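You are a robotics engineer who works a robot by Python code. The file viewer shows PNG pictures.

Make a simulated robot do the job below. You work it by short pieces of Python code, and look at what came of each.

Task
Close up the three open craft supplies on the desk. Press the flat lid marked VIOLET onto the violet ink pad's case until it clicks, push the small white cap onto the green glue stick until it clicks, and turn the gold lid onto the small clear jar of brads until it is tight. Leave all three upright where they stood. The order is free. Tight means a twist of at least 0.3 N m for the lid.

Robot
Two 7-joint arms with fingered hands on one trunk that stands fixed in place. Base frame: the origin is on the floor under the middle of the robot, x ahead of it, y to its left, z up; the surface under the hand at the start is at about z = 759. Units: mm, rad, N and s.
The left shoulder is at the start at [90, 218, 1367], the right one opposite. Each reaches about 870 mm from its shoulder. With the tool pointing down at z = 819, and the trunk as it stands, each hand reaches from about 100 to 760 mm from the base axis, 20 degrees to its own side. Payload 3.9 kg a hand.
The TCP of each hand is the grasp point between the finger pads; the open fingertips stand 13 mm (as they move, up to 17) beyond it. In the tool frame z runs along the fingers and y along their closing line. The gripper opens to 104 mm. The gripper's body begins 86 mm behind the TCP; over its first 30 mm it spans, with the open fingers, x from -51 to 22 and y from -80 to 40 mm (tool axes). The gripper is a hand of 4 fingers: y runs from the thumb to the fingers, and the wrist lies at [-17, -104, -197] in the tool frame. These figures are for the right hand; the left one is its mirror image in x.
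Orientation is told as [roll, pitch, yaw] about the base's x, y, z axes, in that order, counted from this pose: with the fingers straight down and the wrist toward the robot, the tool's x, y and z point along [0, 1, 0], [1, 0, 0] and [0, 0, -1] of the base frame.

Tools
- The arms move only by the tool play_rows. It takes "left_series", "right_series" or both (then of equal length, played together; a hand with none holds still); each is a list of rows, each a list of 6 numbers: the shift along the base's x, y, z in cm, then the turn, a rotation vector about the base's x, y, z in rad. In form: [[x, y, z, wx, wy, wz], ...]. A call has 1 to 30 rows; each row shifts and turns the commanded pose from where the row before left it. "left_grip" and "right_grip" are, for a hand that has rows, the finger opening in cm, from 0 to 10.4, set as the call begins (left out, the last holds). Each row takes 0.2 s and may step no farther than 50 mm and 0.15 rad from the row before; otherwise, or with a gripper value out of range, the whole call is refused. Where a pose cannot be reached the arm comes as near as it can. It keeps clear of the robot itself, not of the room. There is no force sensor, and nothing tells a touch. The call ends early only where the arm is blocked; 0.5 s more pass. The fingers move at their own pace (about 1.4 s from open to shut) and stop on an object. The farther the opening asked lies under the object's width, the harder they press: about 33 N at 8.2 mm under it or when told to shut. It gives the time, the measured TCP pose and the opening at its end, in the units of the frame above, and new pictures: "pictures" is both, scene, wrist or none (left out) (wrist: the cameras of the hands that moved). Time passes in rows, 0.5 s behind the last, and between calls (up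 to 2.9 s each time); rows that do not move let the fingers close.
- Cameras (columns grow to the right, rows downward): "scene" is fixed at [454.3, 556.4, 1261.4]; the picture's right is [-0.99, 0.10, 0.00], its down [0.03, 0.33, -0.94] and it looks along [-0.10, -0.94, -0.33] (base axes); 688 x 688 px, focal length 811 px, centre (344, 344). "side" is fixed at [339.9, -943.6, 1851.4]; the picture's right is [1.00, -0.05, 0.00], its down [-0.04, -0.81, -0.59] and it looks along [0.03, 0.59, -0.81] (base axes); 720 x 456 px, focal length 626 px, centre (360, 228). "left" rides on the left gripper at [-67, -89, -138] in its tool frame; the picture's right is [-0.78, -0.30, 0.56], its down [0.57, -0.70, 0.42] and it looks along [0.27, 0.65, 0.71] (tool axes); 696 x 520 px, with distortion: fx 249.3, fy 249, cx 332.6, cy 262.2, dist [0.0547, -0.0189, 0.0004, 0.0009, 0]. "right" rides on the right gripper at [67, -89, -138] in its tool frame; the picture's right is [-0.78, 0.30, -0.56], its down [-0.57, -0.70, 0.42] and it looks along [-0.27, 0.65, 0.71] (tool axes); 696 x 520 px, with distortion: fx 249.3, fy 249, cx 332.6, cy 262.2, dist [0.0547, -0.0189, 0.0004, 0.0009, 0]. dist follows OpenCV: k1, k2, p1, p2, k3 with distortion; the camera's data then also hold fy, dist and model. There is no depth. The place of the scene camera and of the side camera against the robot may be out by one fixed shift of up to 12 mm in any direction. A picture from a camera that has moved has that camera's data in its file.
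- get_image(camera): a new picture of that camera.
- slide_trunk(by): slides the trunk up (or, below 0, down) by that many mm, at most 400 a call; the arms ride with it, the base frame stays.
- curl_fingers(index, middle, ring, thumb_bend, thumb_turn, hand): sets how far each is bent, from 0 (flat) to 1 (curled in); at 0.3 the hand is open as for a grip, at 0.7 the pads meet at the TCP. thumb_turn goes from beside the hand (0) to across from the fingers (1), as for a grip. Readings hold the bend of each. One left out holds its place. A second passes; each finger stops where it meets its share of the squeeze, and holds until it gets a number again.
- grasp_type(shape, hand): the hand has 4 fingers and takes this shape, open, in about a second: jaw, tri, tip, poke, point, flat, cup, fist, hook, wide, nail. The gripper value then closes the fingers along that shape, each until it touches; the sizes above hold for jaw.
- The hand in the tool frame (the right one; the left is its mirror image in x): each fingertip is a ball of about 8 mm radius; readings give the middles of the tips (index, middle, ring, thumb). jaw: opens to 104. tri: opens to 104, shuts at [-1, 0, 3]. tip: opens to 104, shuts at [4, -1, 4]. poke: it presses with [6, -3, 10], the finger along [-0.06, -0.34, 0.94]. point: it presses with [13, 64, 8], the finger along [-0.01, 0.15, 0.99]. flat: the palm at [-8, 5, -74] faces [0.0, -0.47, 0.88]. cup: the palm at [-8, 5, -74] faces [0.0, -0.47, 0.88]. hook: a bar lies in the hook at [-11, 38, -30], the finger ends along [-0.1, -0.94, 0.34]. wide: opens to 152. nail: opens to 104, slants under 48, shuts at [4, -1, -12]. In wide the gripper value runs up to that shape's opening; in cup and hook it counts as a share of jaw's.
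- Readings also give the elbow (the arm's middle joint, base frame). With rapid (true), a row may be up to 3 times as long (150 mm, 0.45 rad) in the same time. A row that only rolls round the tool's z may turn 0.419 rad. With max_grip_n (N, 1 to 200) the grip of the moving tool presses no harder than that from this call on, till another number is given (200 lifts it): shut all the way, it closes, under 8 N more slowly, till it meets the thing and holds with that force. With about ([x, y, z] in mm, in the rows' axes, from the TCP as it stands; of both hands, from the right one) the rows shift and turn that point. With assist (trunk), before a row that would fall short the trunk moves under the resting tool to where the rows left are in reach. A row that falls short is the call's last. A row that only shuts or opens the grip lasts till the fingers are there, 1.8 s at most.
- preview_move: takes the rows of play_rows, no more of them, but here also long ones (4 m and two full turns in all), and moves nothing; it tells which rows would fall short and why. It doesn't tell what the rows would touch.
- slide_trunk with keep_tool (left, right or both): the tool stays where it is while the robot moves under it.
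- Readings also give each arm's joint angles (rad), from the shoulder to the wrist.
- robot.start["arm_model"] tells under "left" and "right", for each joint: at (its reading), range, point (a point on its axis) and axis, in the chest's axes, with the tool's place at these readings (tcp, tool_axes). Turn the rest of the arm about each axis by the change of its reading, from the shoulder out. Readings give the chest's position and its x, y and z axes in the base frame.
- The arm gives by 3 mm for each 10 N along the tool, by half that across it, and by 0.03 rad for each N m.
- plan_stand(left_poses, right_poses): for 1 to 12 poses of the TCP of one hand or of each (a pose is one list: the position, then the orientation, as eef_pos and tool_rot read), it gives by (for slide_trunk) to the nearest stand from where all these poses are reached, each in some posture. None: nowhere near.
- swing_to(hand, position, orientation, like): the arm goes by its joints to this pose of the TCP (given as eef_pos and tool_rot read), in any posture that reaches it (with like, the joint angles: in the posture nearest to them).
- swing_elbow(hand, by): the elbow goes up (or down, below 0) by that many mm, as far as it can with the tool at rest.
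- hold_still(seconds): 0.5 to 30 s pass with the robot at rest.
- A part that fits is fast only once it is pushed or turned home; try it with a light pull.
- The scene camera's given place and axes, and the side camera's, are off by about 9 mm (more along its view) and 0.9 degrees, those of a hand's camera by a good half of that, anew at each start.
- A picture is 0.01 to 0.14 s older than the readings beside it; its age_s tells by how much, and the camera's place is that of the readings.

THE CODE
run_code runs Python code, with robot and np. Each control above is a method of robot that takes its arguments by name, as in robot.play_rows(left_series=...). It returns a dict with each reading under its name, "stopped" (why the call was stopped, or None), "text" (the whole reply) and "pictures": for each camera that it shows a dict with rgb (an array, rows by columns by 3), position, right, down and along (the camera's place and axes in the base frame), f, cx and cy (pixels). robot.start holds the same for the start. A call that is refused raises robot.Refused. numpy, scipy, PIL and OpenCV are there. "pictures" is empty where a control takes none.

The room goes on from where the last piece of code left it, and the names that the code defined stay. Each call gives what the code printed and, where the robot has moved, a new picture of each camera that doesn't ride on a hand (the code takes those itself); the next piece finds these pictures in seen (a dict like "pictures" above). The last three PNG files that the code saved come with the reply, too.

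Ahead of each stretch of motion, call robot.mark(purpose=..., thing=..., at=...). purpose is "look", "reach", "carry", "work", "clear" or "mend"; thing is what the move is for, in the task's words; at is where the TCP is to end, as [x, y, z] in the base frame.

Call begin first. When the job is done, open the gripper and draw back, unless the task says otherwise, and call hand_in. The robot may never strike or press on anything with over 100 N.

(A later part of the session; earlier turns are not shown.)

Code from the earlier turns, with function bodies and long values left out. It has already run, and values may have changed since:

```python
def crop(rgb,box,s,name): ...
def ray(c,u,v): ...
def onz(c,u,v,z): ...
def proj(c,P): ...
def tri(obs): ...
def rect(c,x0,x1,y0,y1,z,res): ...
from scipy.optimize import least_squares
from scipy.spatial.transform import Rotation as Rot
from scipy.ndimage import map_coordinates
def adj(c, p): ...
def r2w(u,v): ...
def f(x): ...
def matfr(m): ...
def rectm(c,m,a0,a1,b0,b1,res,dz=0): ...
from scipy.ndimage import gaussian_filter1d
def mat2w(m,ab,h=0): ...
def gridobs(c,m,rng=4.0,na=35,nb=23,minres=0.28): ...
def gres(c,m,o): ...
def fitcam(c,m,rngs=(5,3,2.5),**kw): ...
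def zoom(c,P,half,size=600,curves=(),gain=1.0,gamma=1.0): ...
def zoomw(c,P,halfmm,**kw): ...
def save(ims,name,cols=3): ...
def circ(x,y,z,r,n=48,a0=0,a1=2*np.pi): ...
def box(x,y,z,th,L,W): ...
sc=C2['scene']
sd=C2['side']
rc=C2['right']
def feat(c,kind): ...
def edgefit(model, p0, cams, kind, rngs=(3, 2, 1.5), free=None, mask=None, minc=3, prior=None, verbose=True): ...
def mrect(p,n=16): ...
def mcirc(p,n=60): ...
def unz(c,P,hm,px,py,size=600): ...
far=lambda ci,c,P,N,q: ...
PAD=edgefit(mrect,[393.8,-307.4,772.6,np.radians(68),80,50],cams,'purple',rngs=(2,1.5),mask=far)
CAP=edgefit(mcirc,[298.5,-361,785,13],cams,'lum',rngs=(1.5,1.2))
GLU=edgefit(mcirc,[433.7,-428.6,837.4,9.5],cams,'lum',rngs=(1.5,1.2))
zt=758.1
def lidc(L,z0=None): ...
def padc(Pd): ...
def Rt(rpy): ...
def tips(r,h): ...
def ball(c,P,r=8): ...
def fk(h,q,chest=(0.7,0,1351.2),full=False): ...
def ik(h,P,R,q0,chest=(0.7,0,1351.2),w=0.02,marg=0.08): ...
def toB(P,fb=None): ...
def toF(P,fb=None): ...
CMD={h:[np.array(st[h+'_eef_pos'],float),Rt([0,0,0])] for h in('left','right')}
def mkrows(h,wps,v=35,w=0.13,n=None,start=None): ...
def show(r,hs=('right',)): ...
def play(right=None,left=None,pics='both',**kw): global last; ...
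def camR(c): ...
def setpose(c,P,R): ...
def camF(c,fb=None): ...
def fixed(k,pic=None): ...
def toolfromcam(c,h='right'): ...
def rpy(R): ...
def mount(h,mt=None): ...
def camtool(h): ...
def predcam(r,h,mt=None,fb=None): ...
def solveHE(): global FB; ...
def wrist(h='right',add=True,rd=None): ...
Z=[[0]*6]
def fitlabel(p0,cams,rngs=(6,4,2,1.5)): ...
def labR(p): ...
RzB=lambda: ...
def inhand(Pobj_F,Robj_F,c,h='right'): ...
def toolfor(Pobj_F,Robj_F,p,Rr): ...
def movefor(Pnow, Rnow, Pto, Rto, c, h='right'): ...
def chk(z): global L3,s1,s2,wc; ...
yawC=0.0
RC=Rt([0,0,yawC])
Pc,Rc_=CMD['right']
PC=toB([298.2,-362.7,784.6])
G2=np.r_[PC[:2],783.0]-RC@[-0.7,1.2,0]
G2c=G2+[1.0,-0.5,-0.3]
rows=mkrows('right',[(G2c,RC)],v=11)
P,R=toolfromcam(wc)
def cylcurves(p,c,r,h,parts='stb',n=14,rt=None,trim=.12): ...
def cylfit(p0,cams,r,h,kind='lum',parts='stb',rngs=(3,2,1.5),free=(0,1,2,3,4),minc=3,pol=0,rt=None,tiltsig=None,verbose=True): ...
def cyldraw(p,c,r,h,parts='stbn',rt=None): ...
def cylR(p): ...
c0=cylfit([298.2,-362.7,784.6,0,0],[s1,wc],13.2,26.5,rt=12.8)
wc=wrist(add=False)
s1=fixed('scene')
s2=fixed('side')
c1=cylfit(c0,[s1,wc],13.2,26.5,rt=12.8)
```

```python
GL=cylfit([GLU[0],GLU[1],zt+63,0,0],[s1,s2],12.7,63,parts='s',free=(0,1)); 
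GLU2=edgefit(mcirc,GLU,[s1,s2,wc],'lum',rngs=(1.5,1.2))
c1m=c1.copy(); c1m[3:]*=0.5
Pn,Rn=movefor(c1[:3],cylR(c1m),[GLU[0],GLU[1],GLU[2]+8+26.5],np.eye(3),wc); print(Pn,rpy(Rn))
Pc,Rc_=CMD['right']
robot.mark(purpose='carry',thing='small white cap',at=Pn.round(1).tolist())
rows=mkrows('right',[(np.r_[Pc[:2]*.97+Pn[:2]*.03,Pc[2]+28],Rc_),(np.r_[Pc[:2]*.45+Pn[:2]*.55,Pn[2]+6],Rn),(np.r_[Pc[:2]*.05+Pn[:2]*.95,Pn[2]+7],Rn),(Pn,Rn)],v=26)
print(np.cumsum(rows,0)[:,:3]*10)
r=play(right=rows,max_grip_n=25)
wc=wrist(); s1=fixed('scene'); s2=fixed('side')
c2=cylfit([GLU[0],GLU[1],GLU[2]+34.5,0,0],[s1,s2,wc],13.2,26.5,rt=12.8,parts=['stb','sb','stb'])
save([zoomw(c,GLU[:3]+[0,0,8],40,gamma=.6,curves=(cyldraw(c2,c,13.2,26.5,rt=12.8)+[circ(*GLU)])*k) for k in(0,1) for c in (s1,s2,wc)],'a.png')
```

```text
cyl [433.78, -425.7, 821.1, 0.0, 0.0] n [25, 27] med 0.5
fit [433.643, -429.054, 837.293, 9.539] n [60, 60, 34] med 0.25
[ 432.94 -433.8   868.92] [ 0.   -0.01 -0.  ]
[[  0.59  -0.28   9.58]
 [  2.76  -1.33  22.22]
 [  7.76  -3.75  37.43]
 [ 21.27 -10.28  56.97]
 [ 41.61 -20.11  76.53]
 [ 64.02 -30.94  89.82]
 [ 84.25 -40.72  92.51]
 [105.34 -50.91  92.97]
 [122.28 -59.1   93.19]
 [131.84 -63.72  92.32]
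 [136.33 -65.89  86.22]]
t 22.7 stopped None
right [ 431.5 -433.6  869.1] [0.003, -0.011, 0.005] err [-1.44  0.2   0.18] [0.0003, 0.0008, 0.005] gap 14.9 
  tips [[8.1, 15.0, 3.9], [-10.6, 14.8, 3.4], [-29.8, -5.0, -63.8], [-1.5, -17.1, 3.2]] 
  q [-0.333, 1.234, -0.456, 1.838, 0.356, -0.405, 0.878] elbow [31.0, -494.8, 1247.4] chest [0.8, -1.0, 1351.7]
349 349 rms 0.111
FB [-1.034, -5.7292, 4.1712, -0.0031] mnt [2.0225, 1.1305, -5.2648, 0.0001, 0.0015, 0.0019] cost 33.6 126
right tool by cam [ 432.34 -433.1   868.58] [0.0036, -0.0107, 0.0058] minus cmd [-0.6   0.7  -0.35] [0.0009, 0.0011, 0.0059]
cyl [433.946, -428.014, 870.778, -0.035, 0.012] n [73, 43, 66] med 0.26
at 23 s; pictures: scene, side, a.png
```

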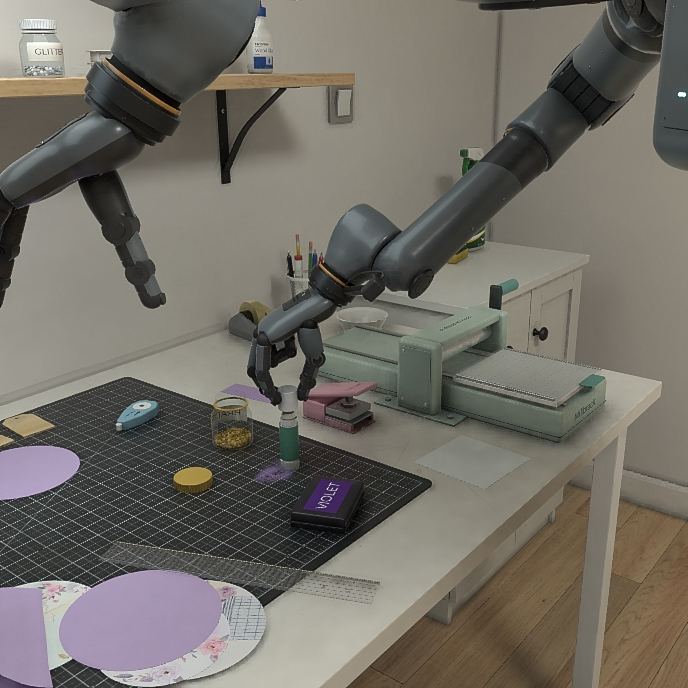

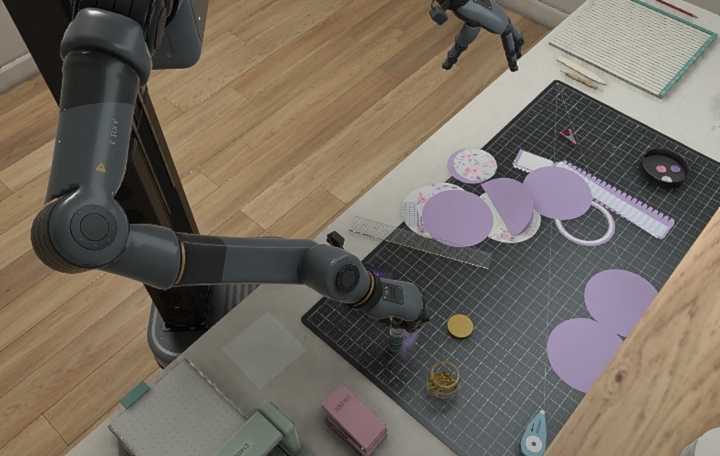

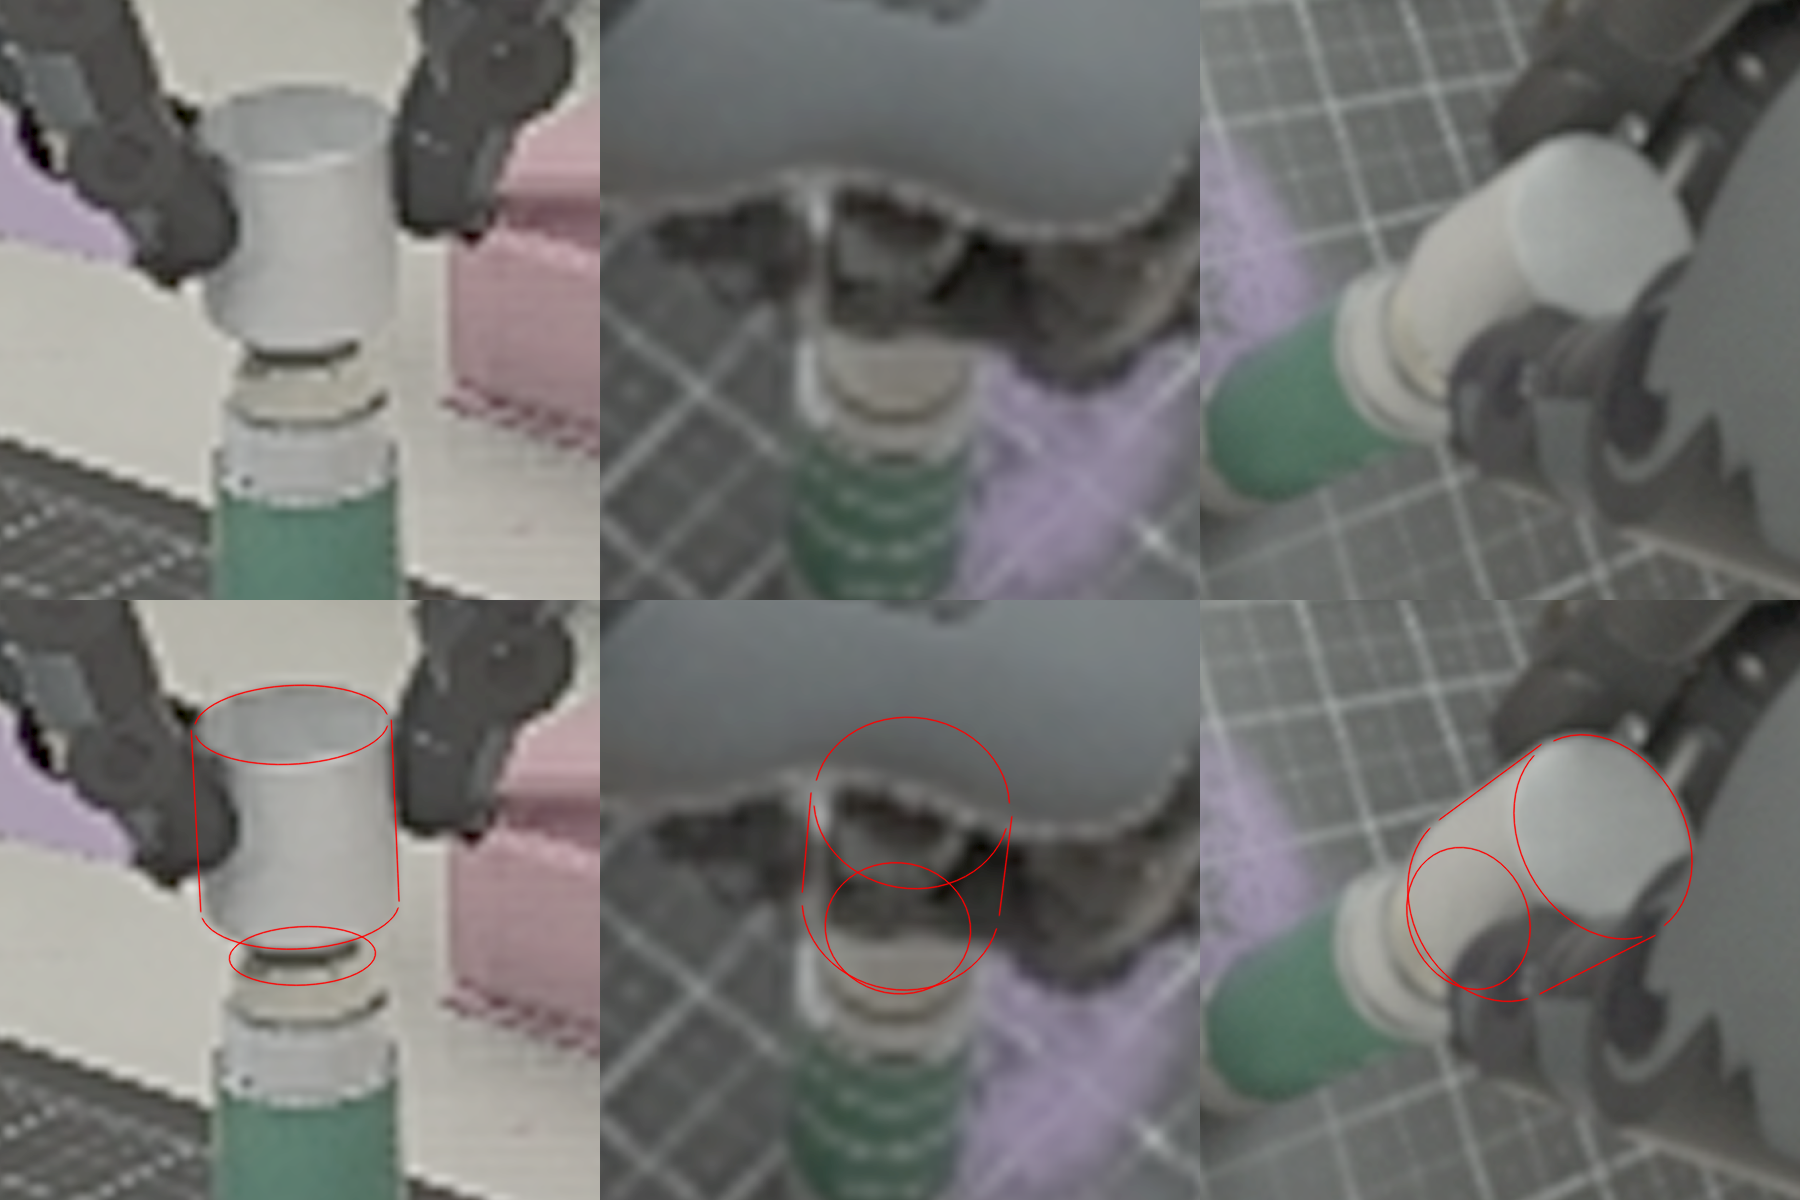

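```python
def avg(k,base,n=6):
    d=dict(base); d['rgb']=np.mean([robot.get_image(camera=k)['pictures'][k]['rgb'].astype(float) for _ in range(n)],0).round().astype(np.uint8); return d
s1=avg('scene',s1); wc=avg('right',wc)
for pt in (['stb','stb'],['stbn','stn'],['stbn','stbn']):
    for h in (26.5,27):
        c2=cylfit([433.7,-428.7,871,0,0],[s1,wc],13.2,h,rt=12.8,parts=pt,minc=2.5); print('   bottom',c2[:3]-h*cylR(c2)[:,2])
def boost(im): 
    lo,hi=np.percentile(im,[25,99.5]); return np.clip((im-lo)/(hi-lo)*255,0,255).astype(np.uint8)
save([boost(zoomw(c,GLU[:3]+[0,0,14],26,curves=(cyldraw(c2,c,13.2,27,rt=12.8))*k,size=700)) for k in(0,1) for c in (s1,wc)],'a.png',2)
```

```text
cyl [433.799, -427.875, 870.894, -0.038, 0.016] n [73, 66] med 0.17
   bottom [ 433.37 -428.88  844.42]
cyl [433.681, -427.922, 871.116, -0.036, 0.006] n [76, 62] med 0.2
   bottom [ 433.51 -428.89  844.13]
cyl [433.558, -427.57, 870.942, -0.054, 0.007] n [103, 64] med 0.24
   bottom [ 433.38 -429.    844.48]
cyl [434.043, -428.17, 871.02, -0.02, 0.031] n [103, 60] med 0.24
   bottom [ 433.22 -428.72  844.04]
cyl [433.539, -427.591, 870.956, -0.05, 0.004] n [103, 85] med 0.25
   bottom [ 433.43 -428.91  844.49]
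cyl [434.046, -428.18, 871.017, -0.025, 0.025] n [100, 79] med 0.23
   bottom [ 433.38 -428.85  844.03]
at 23 s; pictures: a.png
```

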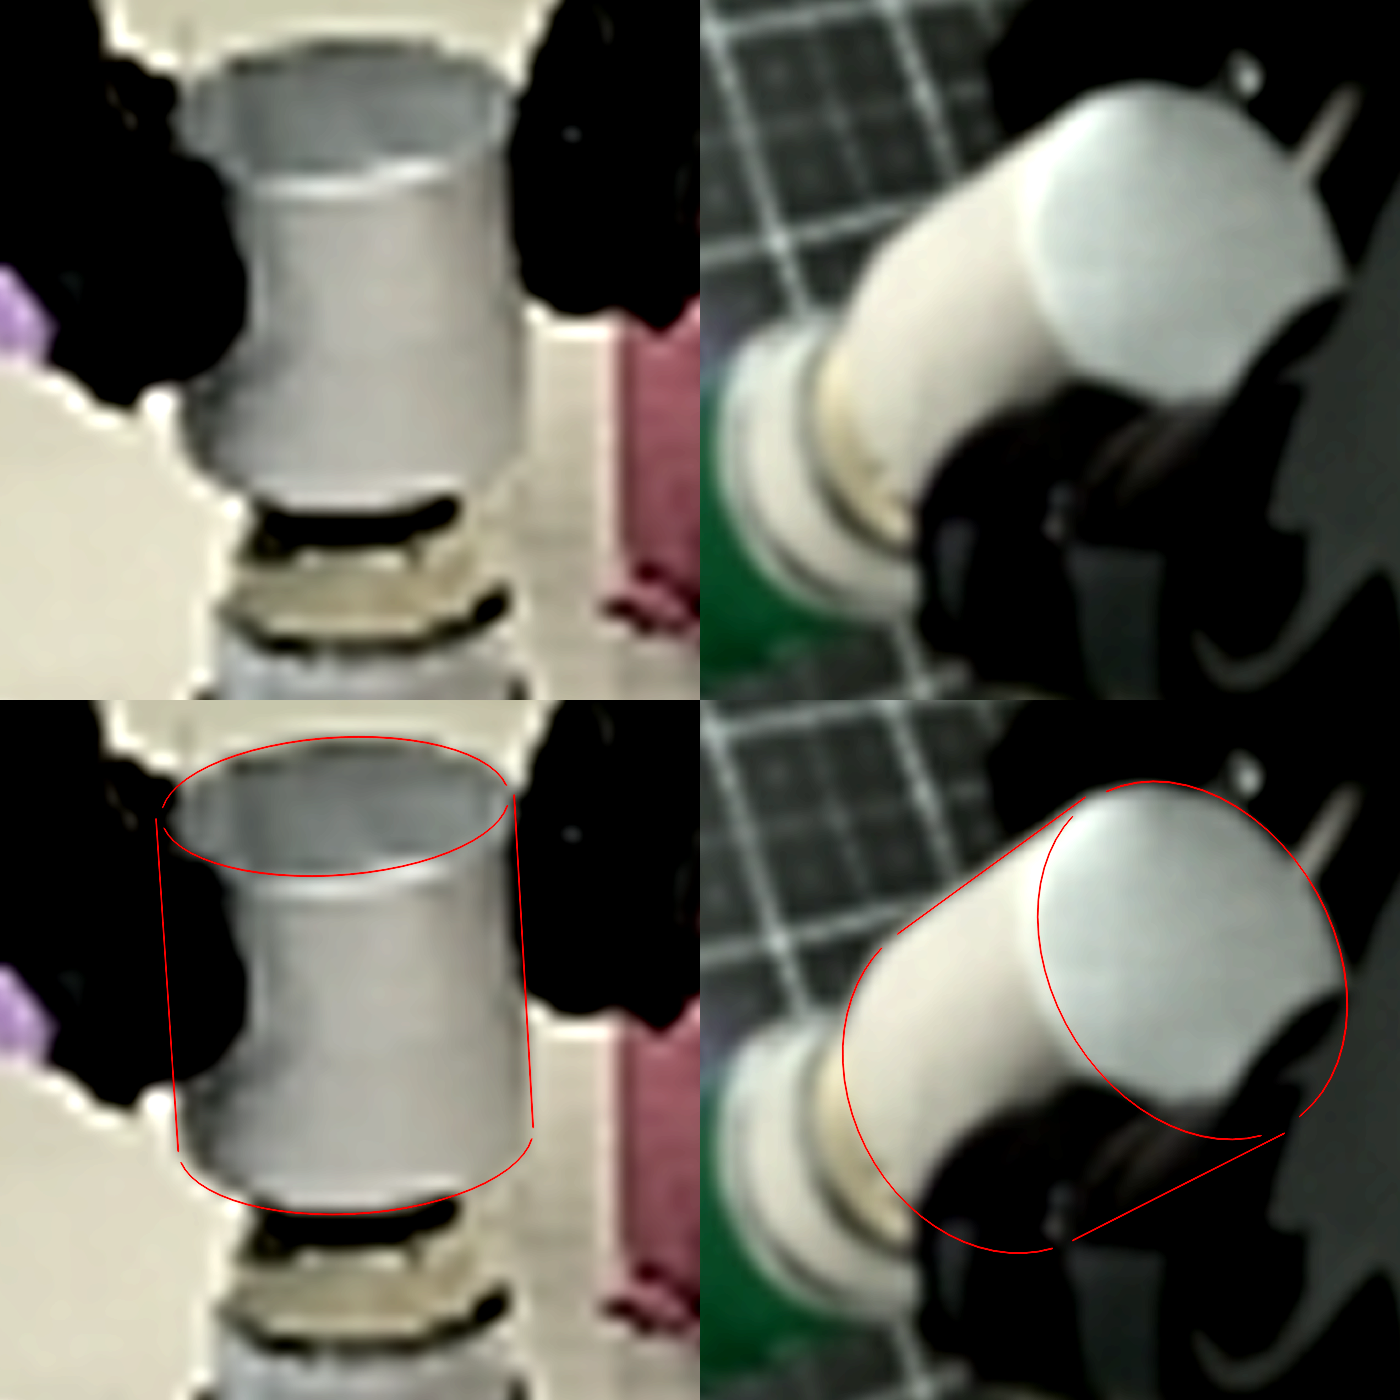

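```python
Pn,Rn=movefor(np.array([433.42,-428.88,844.3]),Rot.from_rotvec([-0.024,0.01,0]).as_matrix(),[433.6,-429.08,824.5],np.eye(3),wc); print(Pn,rpy(Rn))
robot.mark(purpose='carry',thing='small white cap',at=Pn.round(1).tolist())
rows=mkrows('right',[(Pn+[0,0,14],Rn),(Pn,Rn)],v=4.5)
r=play(right=rows,max_grip_n=30)
def chkcap(z):
    global wc,s1,s2,c3
    wc=wrist(add=False); s1=fixed('scene'); s2=fixed('side')
    c3=cylfit([GLU[0],GLU[1],z,0,0],[s1,wc],13.2,26.7,rt=12.8,parts=['stb','stb'],minc=2.5,rngs=(4,2,1.5))
    print('bottom',c3[:3]-26.7*cylR(c3)[:,2],'in hand',inhand(c3[:3],cylR(c3),wc)[0])
    save([zoomw(c,[GLU[0],GLU[1],815],62,gamma=.7,curves=(cyldraw(c3,c,13.2,26.7,rt=12.8)+[circ(GLU[0],GLU[1],zt,12.7),circ(GLU[0],GLU[1],zt+64,12.7)])*k,size=700) for k in(0,1) for c in (s1,wc)],'a.png',2)
chkcap(851.5)
```

```text
[ 432.92 -434.48  849.16] [ 0.03 -0.02 -0.  ]
t 24.3 stopped None
right [ 432.7 -435.   849.5] [0.025, -0.016, -0.001] err [-0.22 -0.52  0.34] [-0.0017, 0.0059, -0.0006] gap 13.7 
  tips [[7.9, 16.0, 4.0], [-10.7, 13.4, 4.3], [-29.2, -4.0, -64.2], [0.4, -17.9, 2.7]] 
  q [-0.305, 1.18, -0.485, 1.768, 0.354, -0.361, 0.855] elbow [26.4, -486.0, 1227.2] chest [0.7, -0.9, 1351.7]
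328 328 rms 0.108
right tool by cam [ 432.93 -434.23  848.75] [0.0252, -0.0189, 0.0001] minus cmd [ 0.01  0.26 -0.42] [-0.0015, 0.003, 0.0005]
cyl [434.771, -428.844, 851.207, 0.008, 0.033] n [70, 64] med 0.25
bottom [ 433.89 -428.63  824.52] in hand [-0.44  0.62 -6.64]
at 24 s; pictures: scene, side, a.png
```

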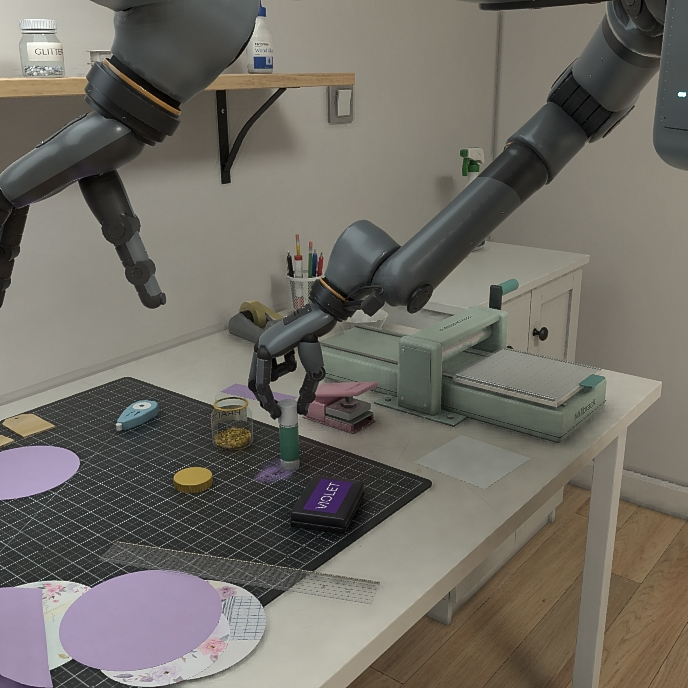

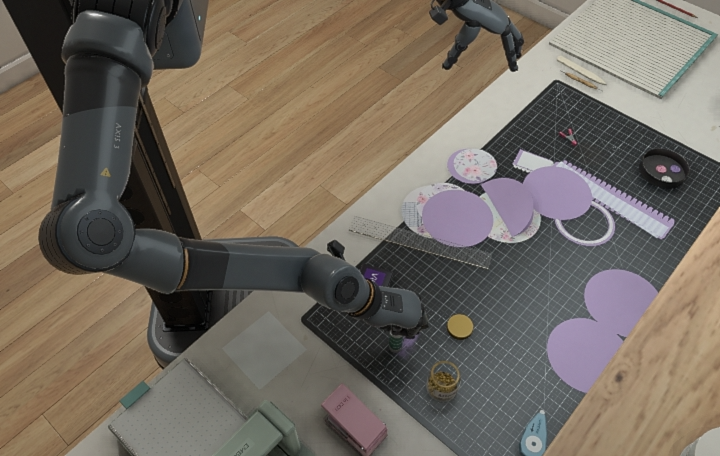

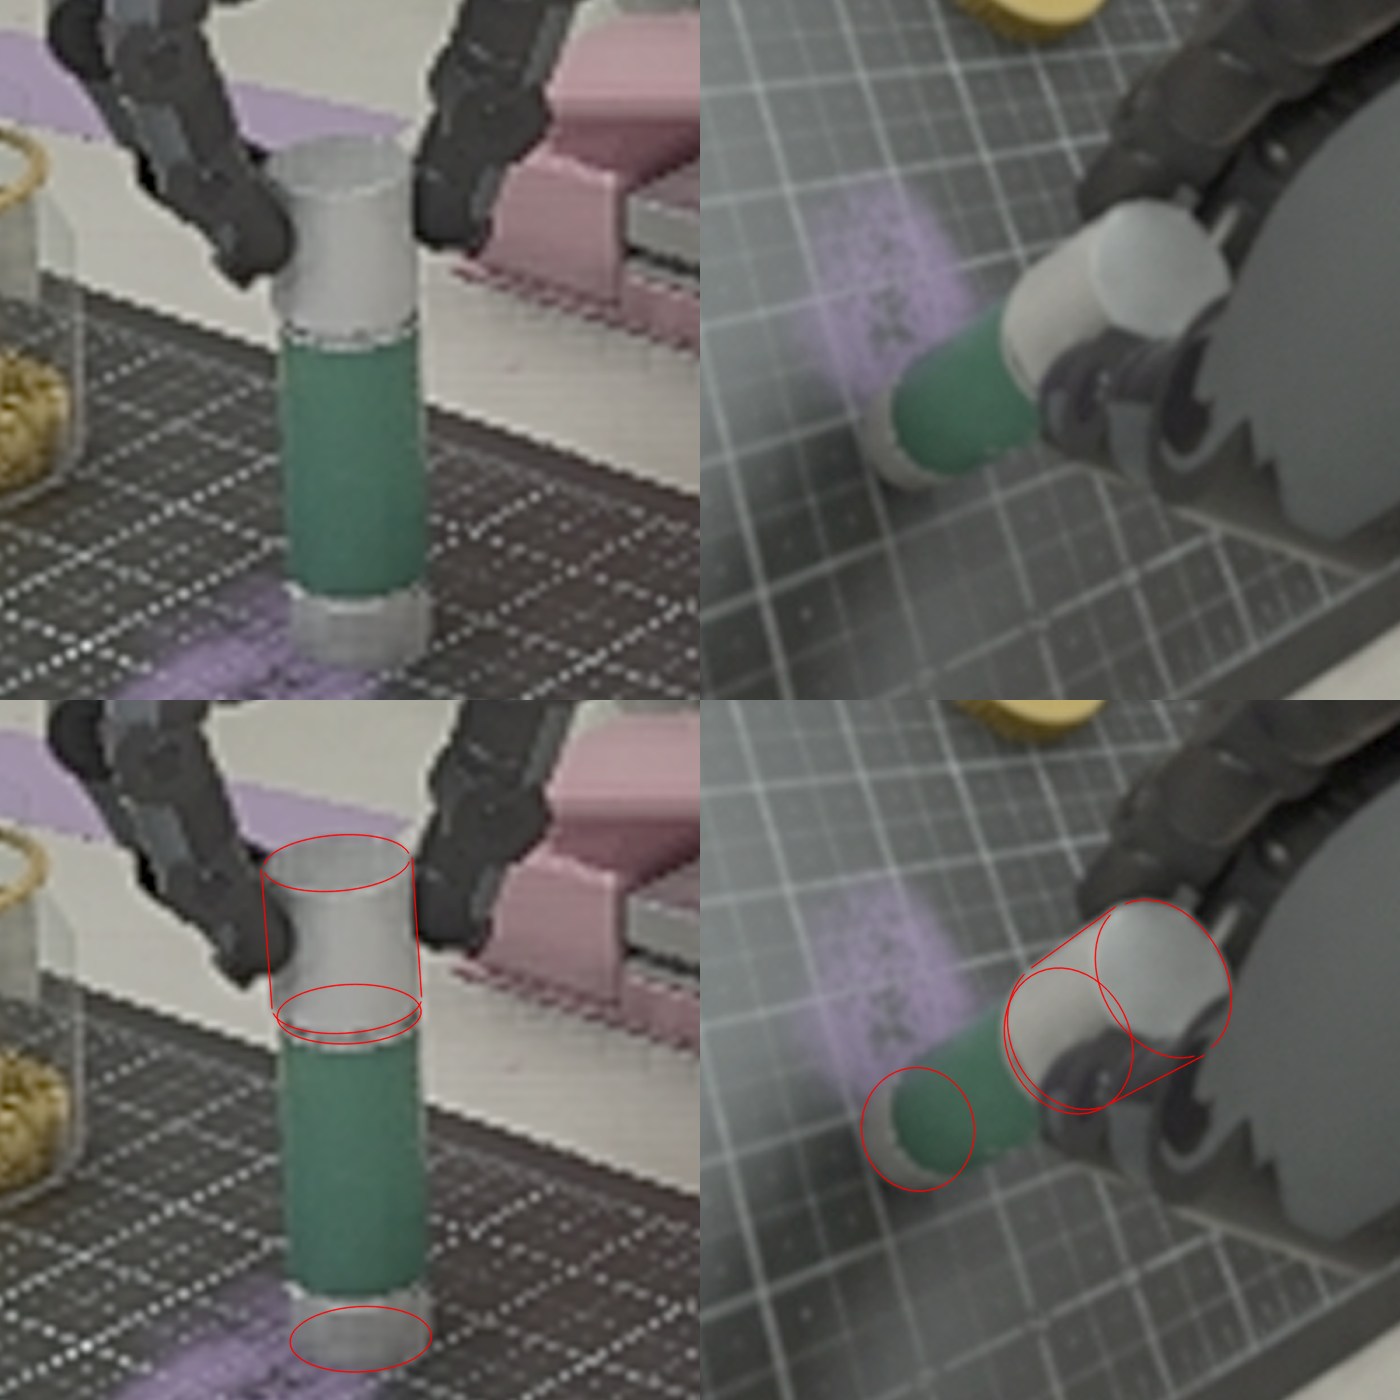

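```python
robot.mark(purpose='work',thing='small white cap',at=(CMD['right'][0]+[-1.2,0,-9]).round(1).tolist())
r=play(right=[[-.05,-.02,-.18,0,0,0]]+[[-.02,0,-.18,0,0,0]]*4)
chkcap(849.5)
```

```text
t 25.5 stopped None
right [ 430.7 -434.5  846.6] [0.022, -0.024, 0.001] err [-0.92  0.18  6.44] [-0.0047, -0.0021, 0.0013] gap 13.7 
  tips [[7.9, 16.0, 4.0], [-10.7, 13.4, 4.3], [-29.2, -4.0, -64.2], [0.4, -17.9, 2.7]] 
  q [-0.302, 1.166, -0.487, 1.752, 0.346, -0.351, 0.848] elbow [30.8, -482.3, 1226.3] chest [-0.6, 1.2, 1350.6]
320 319 rms 0.106
right tool by cam [ 432.58 -434.4   845.84] [0.0232, -0.025, 0.002] minus cmd [0.96 0.29 5.67] [-0.0035, -0.0032, 0.0024]
cyl [434.741, -428.992, 848.473, -0.006, 0.031] n [73, 64] med 0.19
bottom [ 433.91 -429.15  821.79] in hand [-0.43  0.99 -6.8 ]
at 26 s; pictures: scene, side, a.png
```

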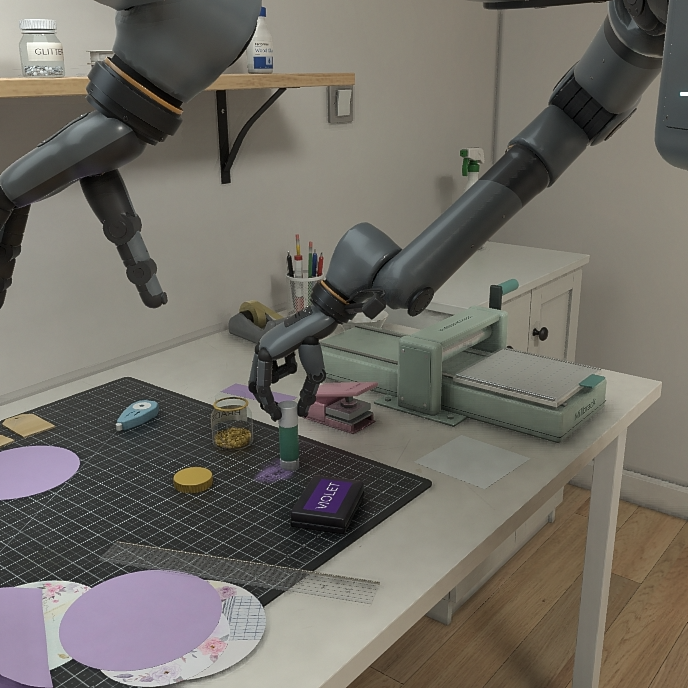

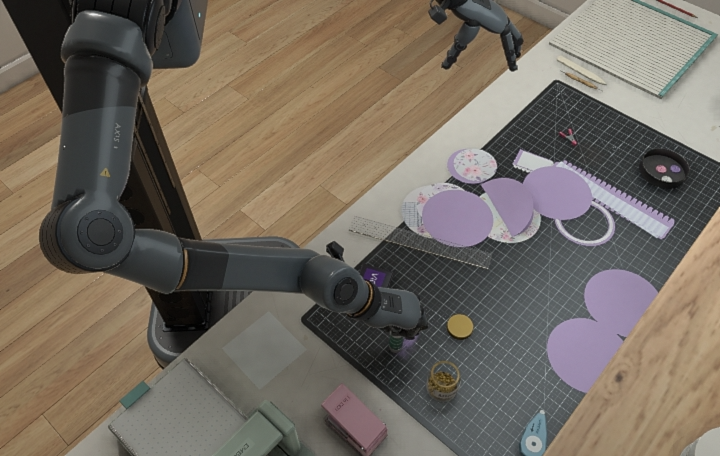

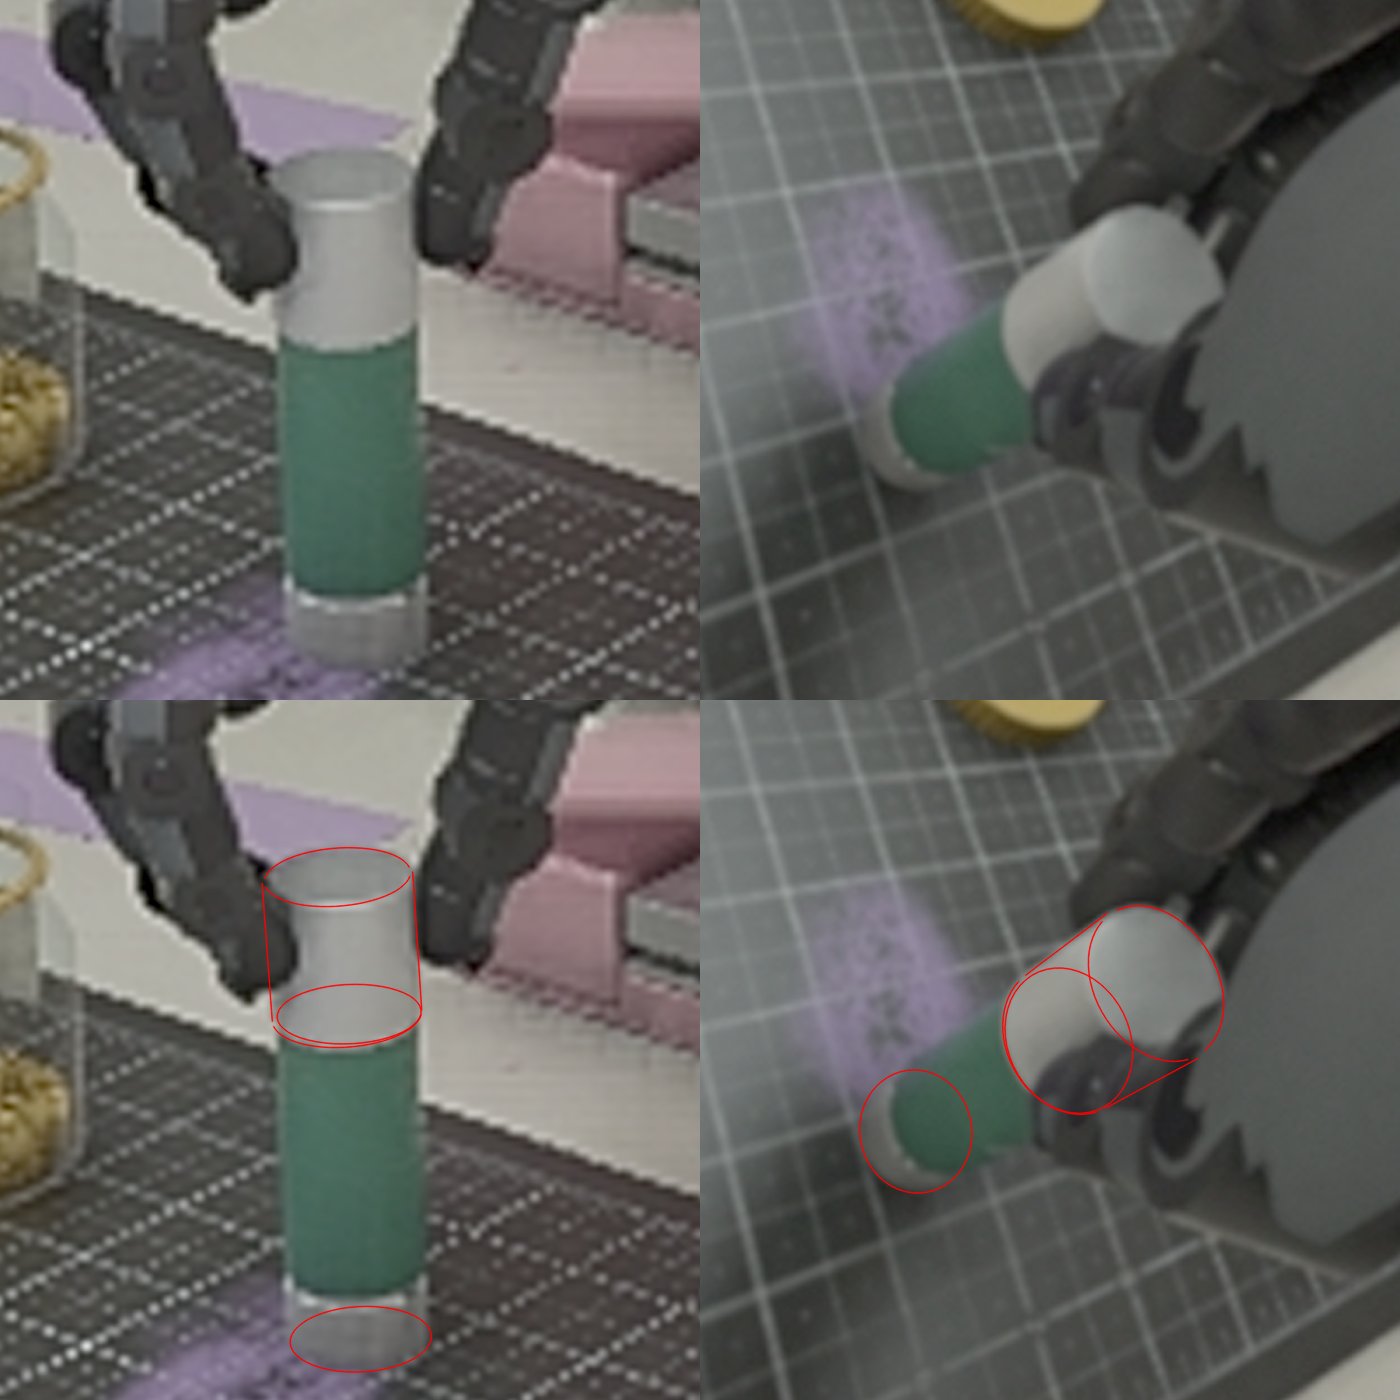

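```python
sA=s1
robot.mark(purpose='work',thing='small white cap',at=(CMD['right'][0]+[1,0,9.5]).round(1).tolist())
r=play(right=[[.04,0,.35,0,0,0],[.04,0,.35,0,0,0],[0,0,.25,0,0,0]])
chkcap(851.5)
save([zoomw(c,[GLU[0],GLU[1],805],58,gamma=.7,size=800) for c in (sA,s1)],'b.png',2)
```

```text
t 26.4 stopped None
right [ 431.  -434.5  849.2] [0.025, -0.02, 0.001] err [-1.42  0.18 -0.46] [-0.0017, 0.0019, 0.0014] gap 13.9 
  tips [[7.9, 16.0, 4.0], [-10.7, 13.4, 4.3], [-29.2, -4.0, -64.2], [0.4, -17.9, 2.7]] 
  q [-0.312, 1.182, -0.478, 1.773, 0.353, -0.36, 0.855] elbow [28.6, -486.6, 1231.2] chest [-0.4, 0.2, 1351.2]
324 324 rms 0.107
right tool by cam [ 431.67 -434.54  849.44] [0.0253, -0.0196, -0.0] minus cmd [-0.75  0.14 -0.22] [-0.0014, 0.0022, 0.0003]
cyl [433.825, -429.216, 851.569, 0.02, 0.058] n [68, 64] med 0.32
bottom [ 432.29 -428.67  824.92] in hand [-0.51  0.93 -6.3 ]
at 26 s; pictures: scene, side, a.png, b.png
```

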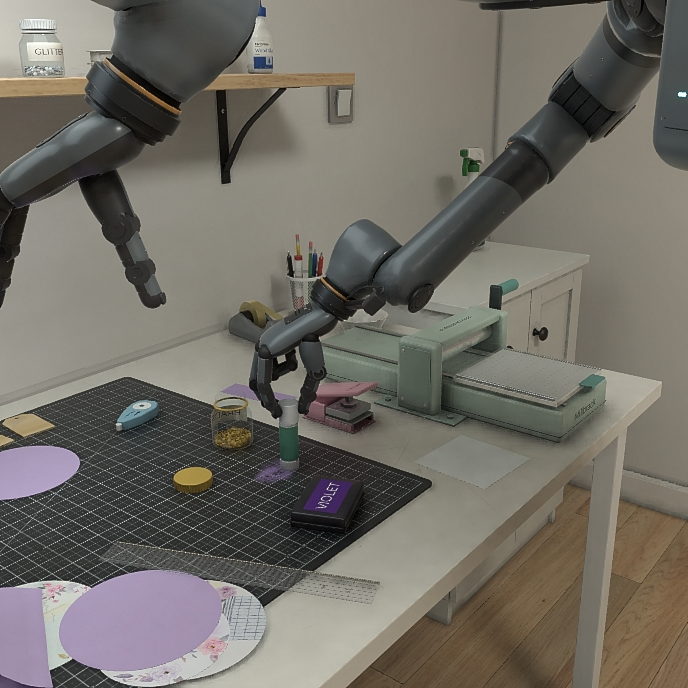

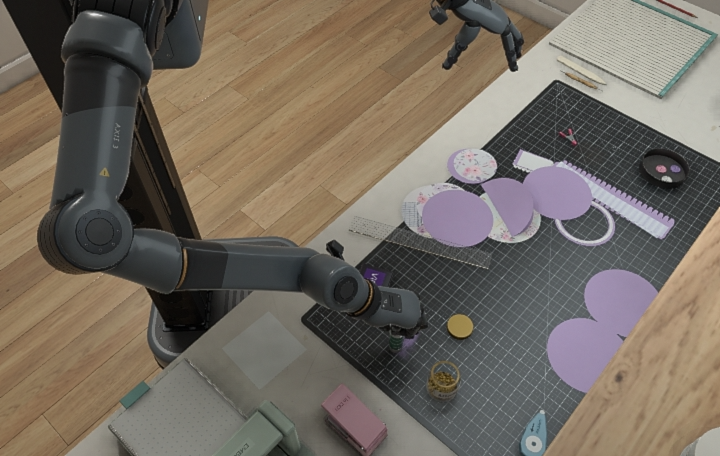

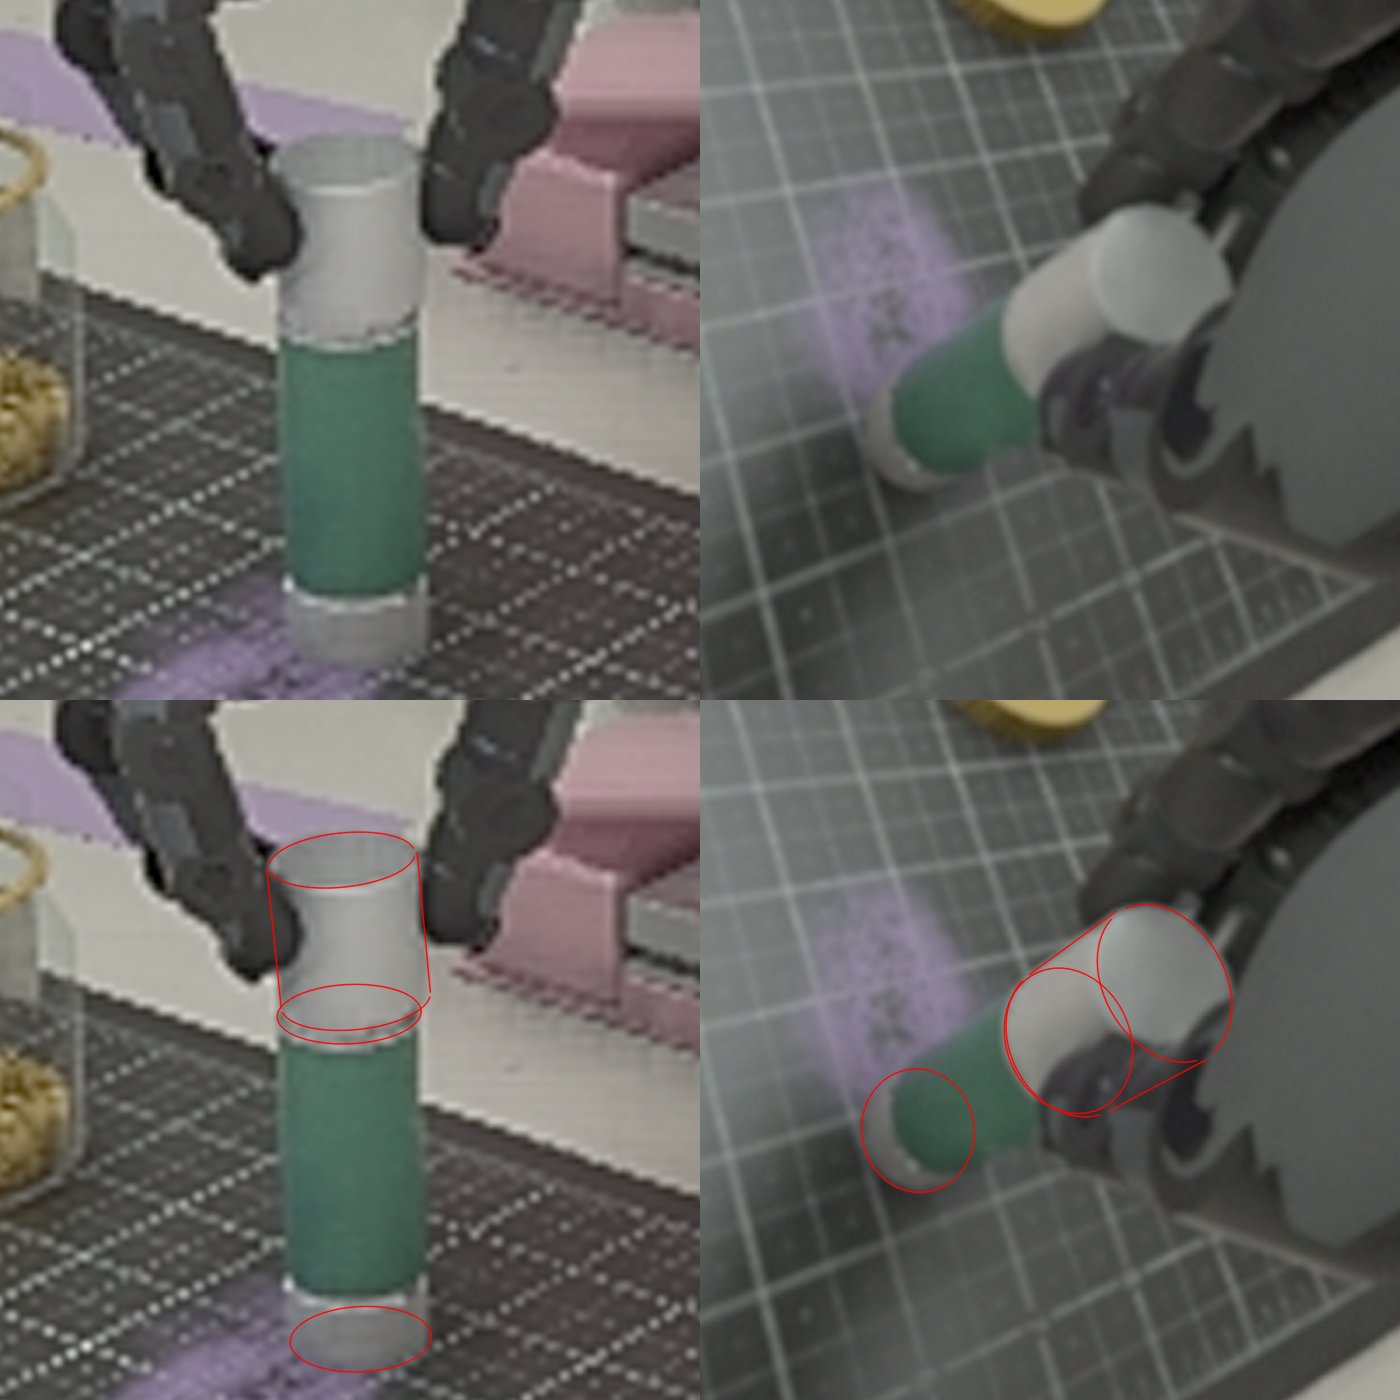

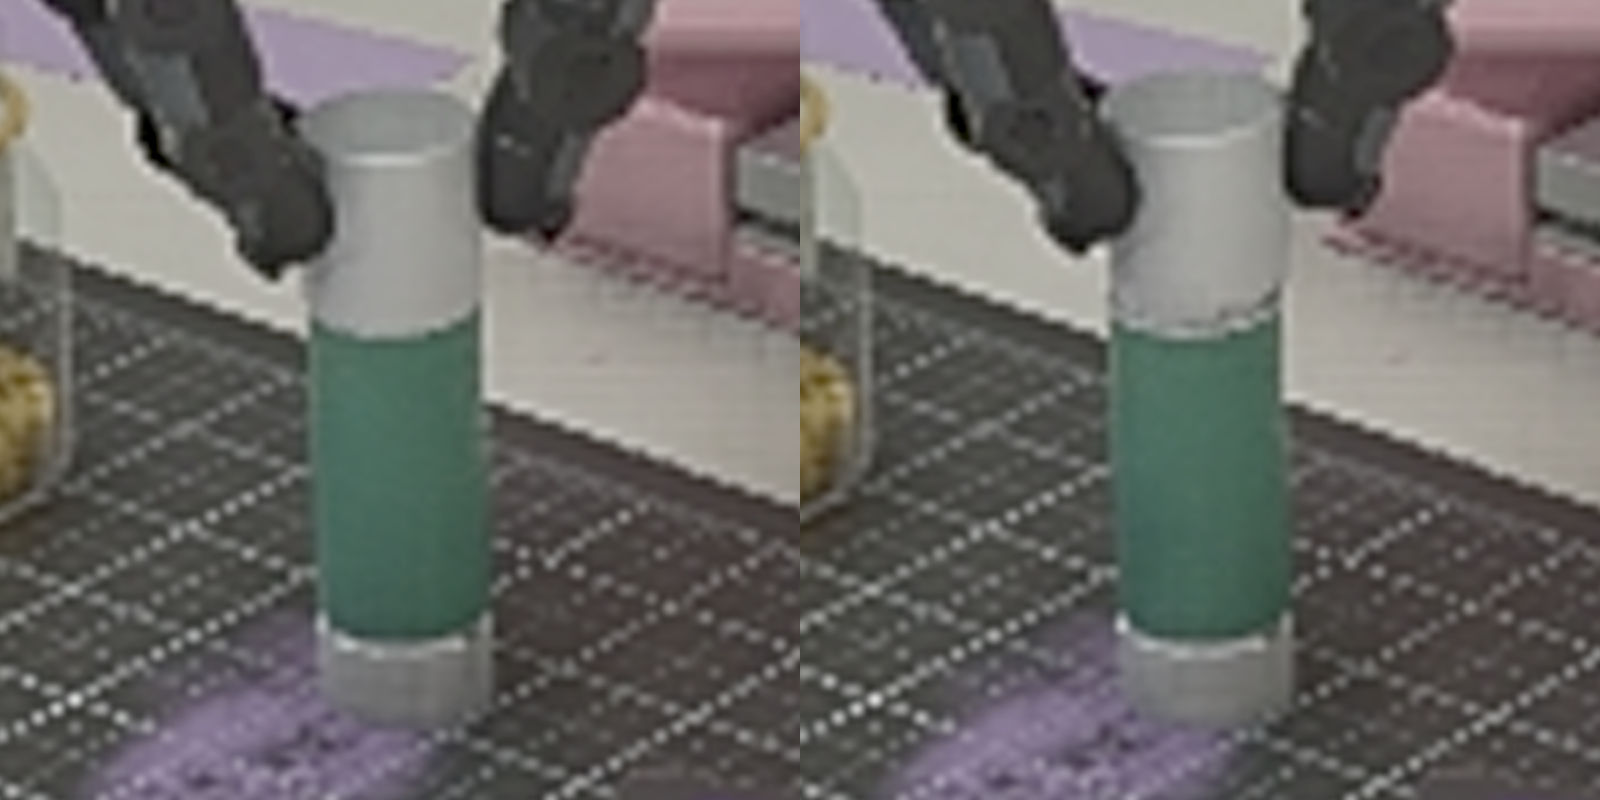

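```python
robot.mark(purpose='work',thing='small white cap',at=(CMD['right'][0]+[-.8,0,-14.5]).round(1).tolist())
r=play(right=[[.04,0,-.25,0,0,0],[.0,0,-.25,0,0,0]]+[[-.025,0,-.19,0,0,0]]*5,max_grip_n=200)
chkcap(848.5)
save([zoomw(c,[GLU[0],GLU[1],805],58,gamma=.7,size=800) for c in (sA,s1)],'b.png',2)
```

```text
t 28.2 stopped None
right [ 432.9 -433.3  845.3] [0.021, -0.03, 0.004] err [ 1.33  1.38 10.14] [-0.0057, -0.0081, 0.0043] gap 14.0 
  tips [[8.5, 14.6, 3.4], [-11.5, 13.7, 3.9], [-29.2, -4.0, -64.2], [-1.2, -18.4, 1.9]] 
  q [-0.297, 1.155, -0.489, 1.742, 0.34, -0.349, 0.841] elbow [30.5, -478.9, 1223.5] chest [-2.8, 2.2, 1351.6]
317 317 rms 0.101
right tool by cam [ 433.32 -434.23  844.77] [0.0203, -0.0305, 0.0032] minus cmd [1.75 0.45 9.61] [-0.0064, -0.0087, 0.0034]
cyl [435.043, -428.902, 848.274, -0.016, 0.027] n [72, 69] med 0.27
bottom [ 434.31 -429.33  821.59] in hand [-0.51  0.61 -7.67]
at 28 s; pictures: scene, side, a.png, b.png
```

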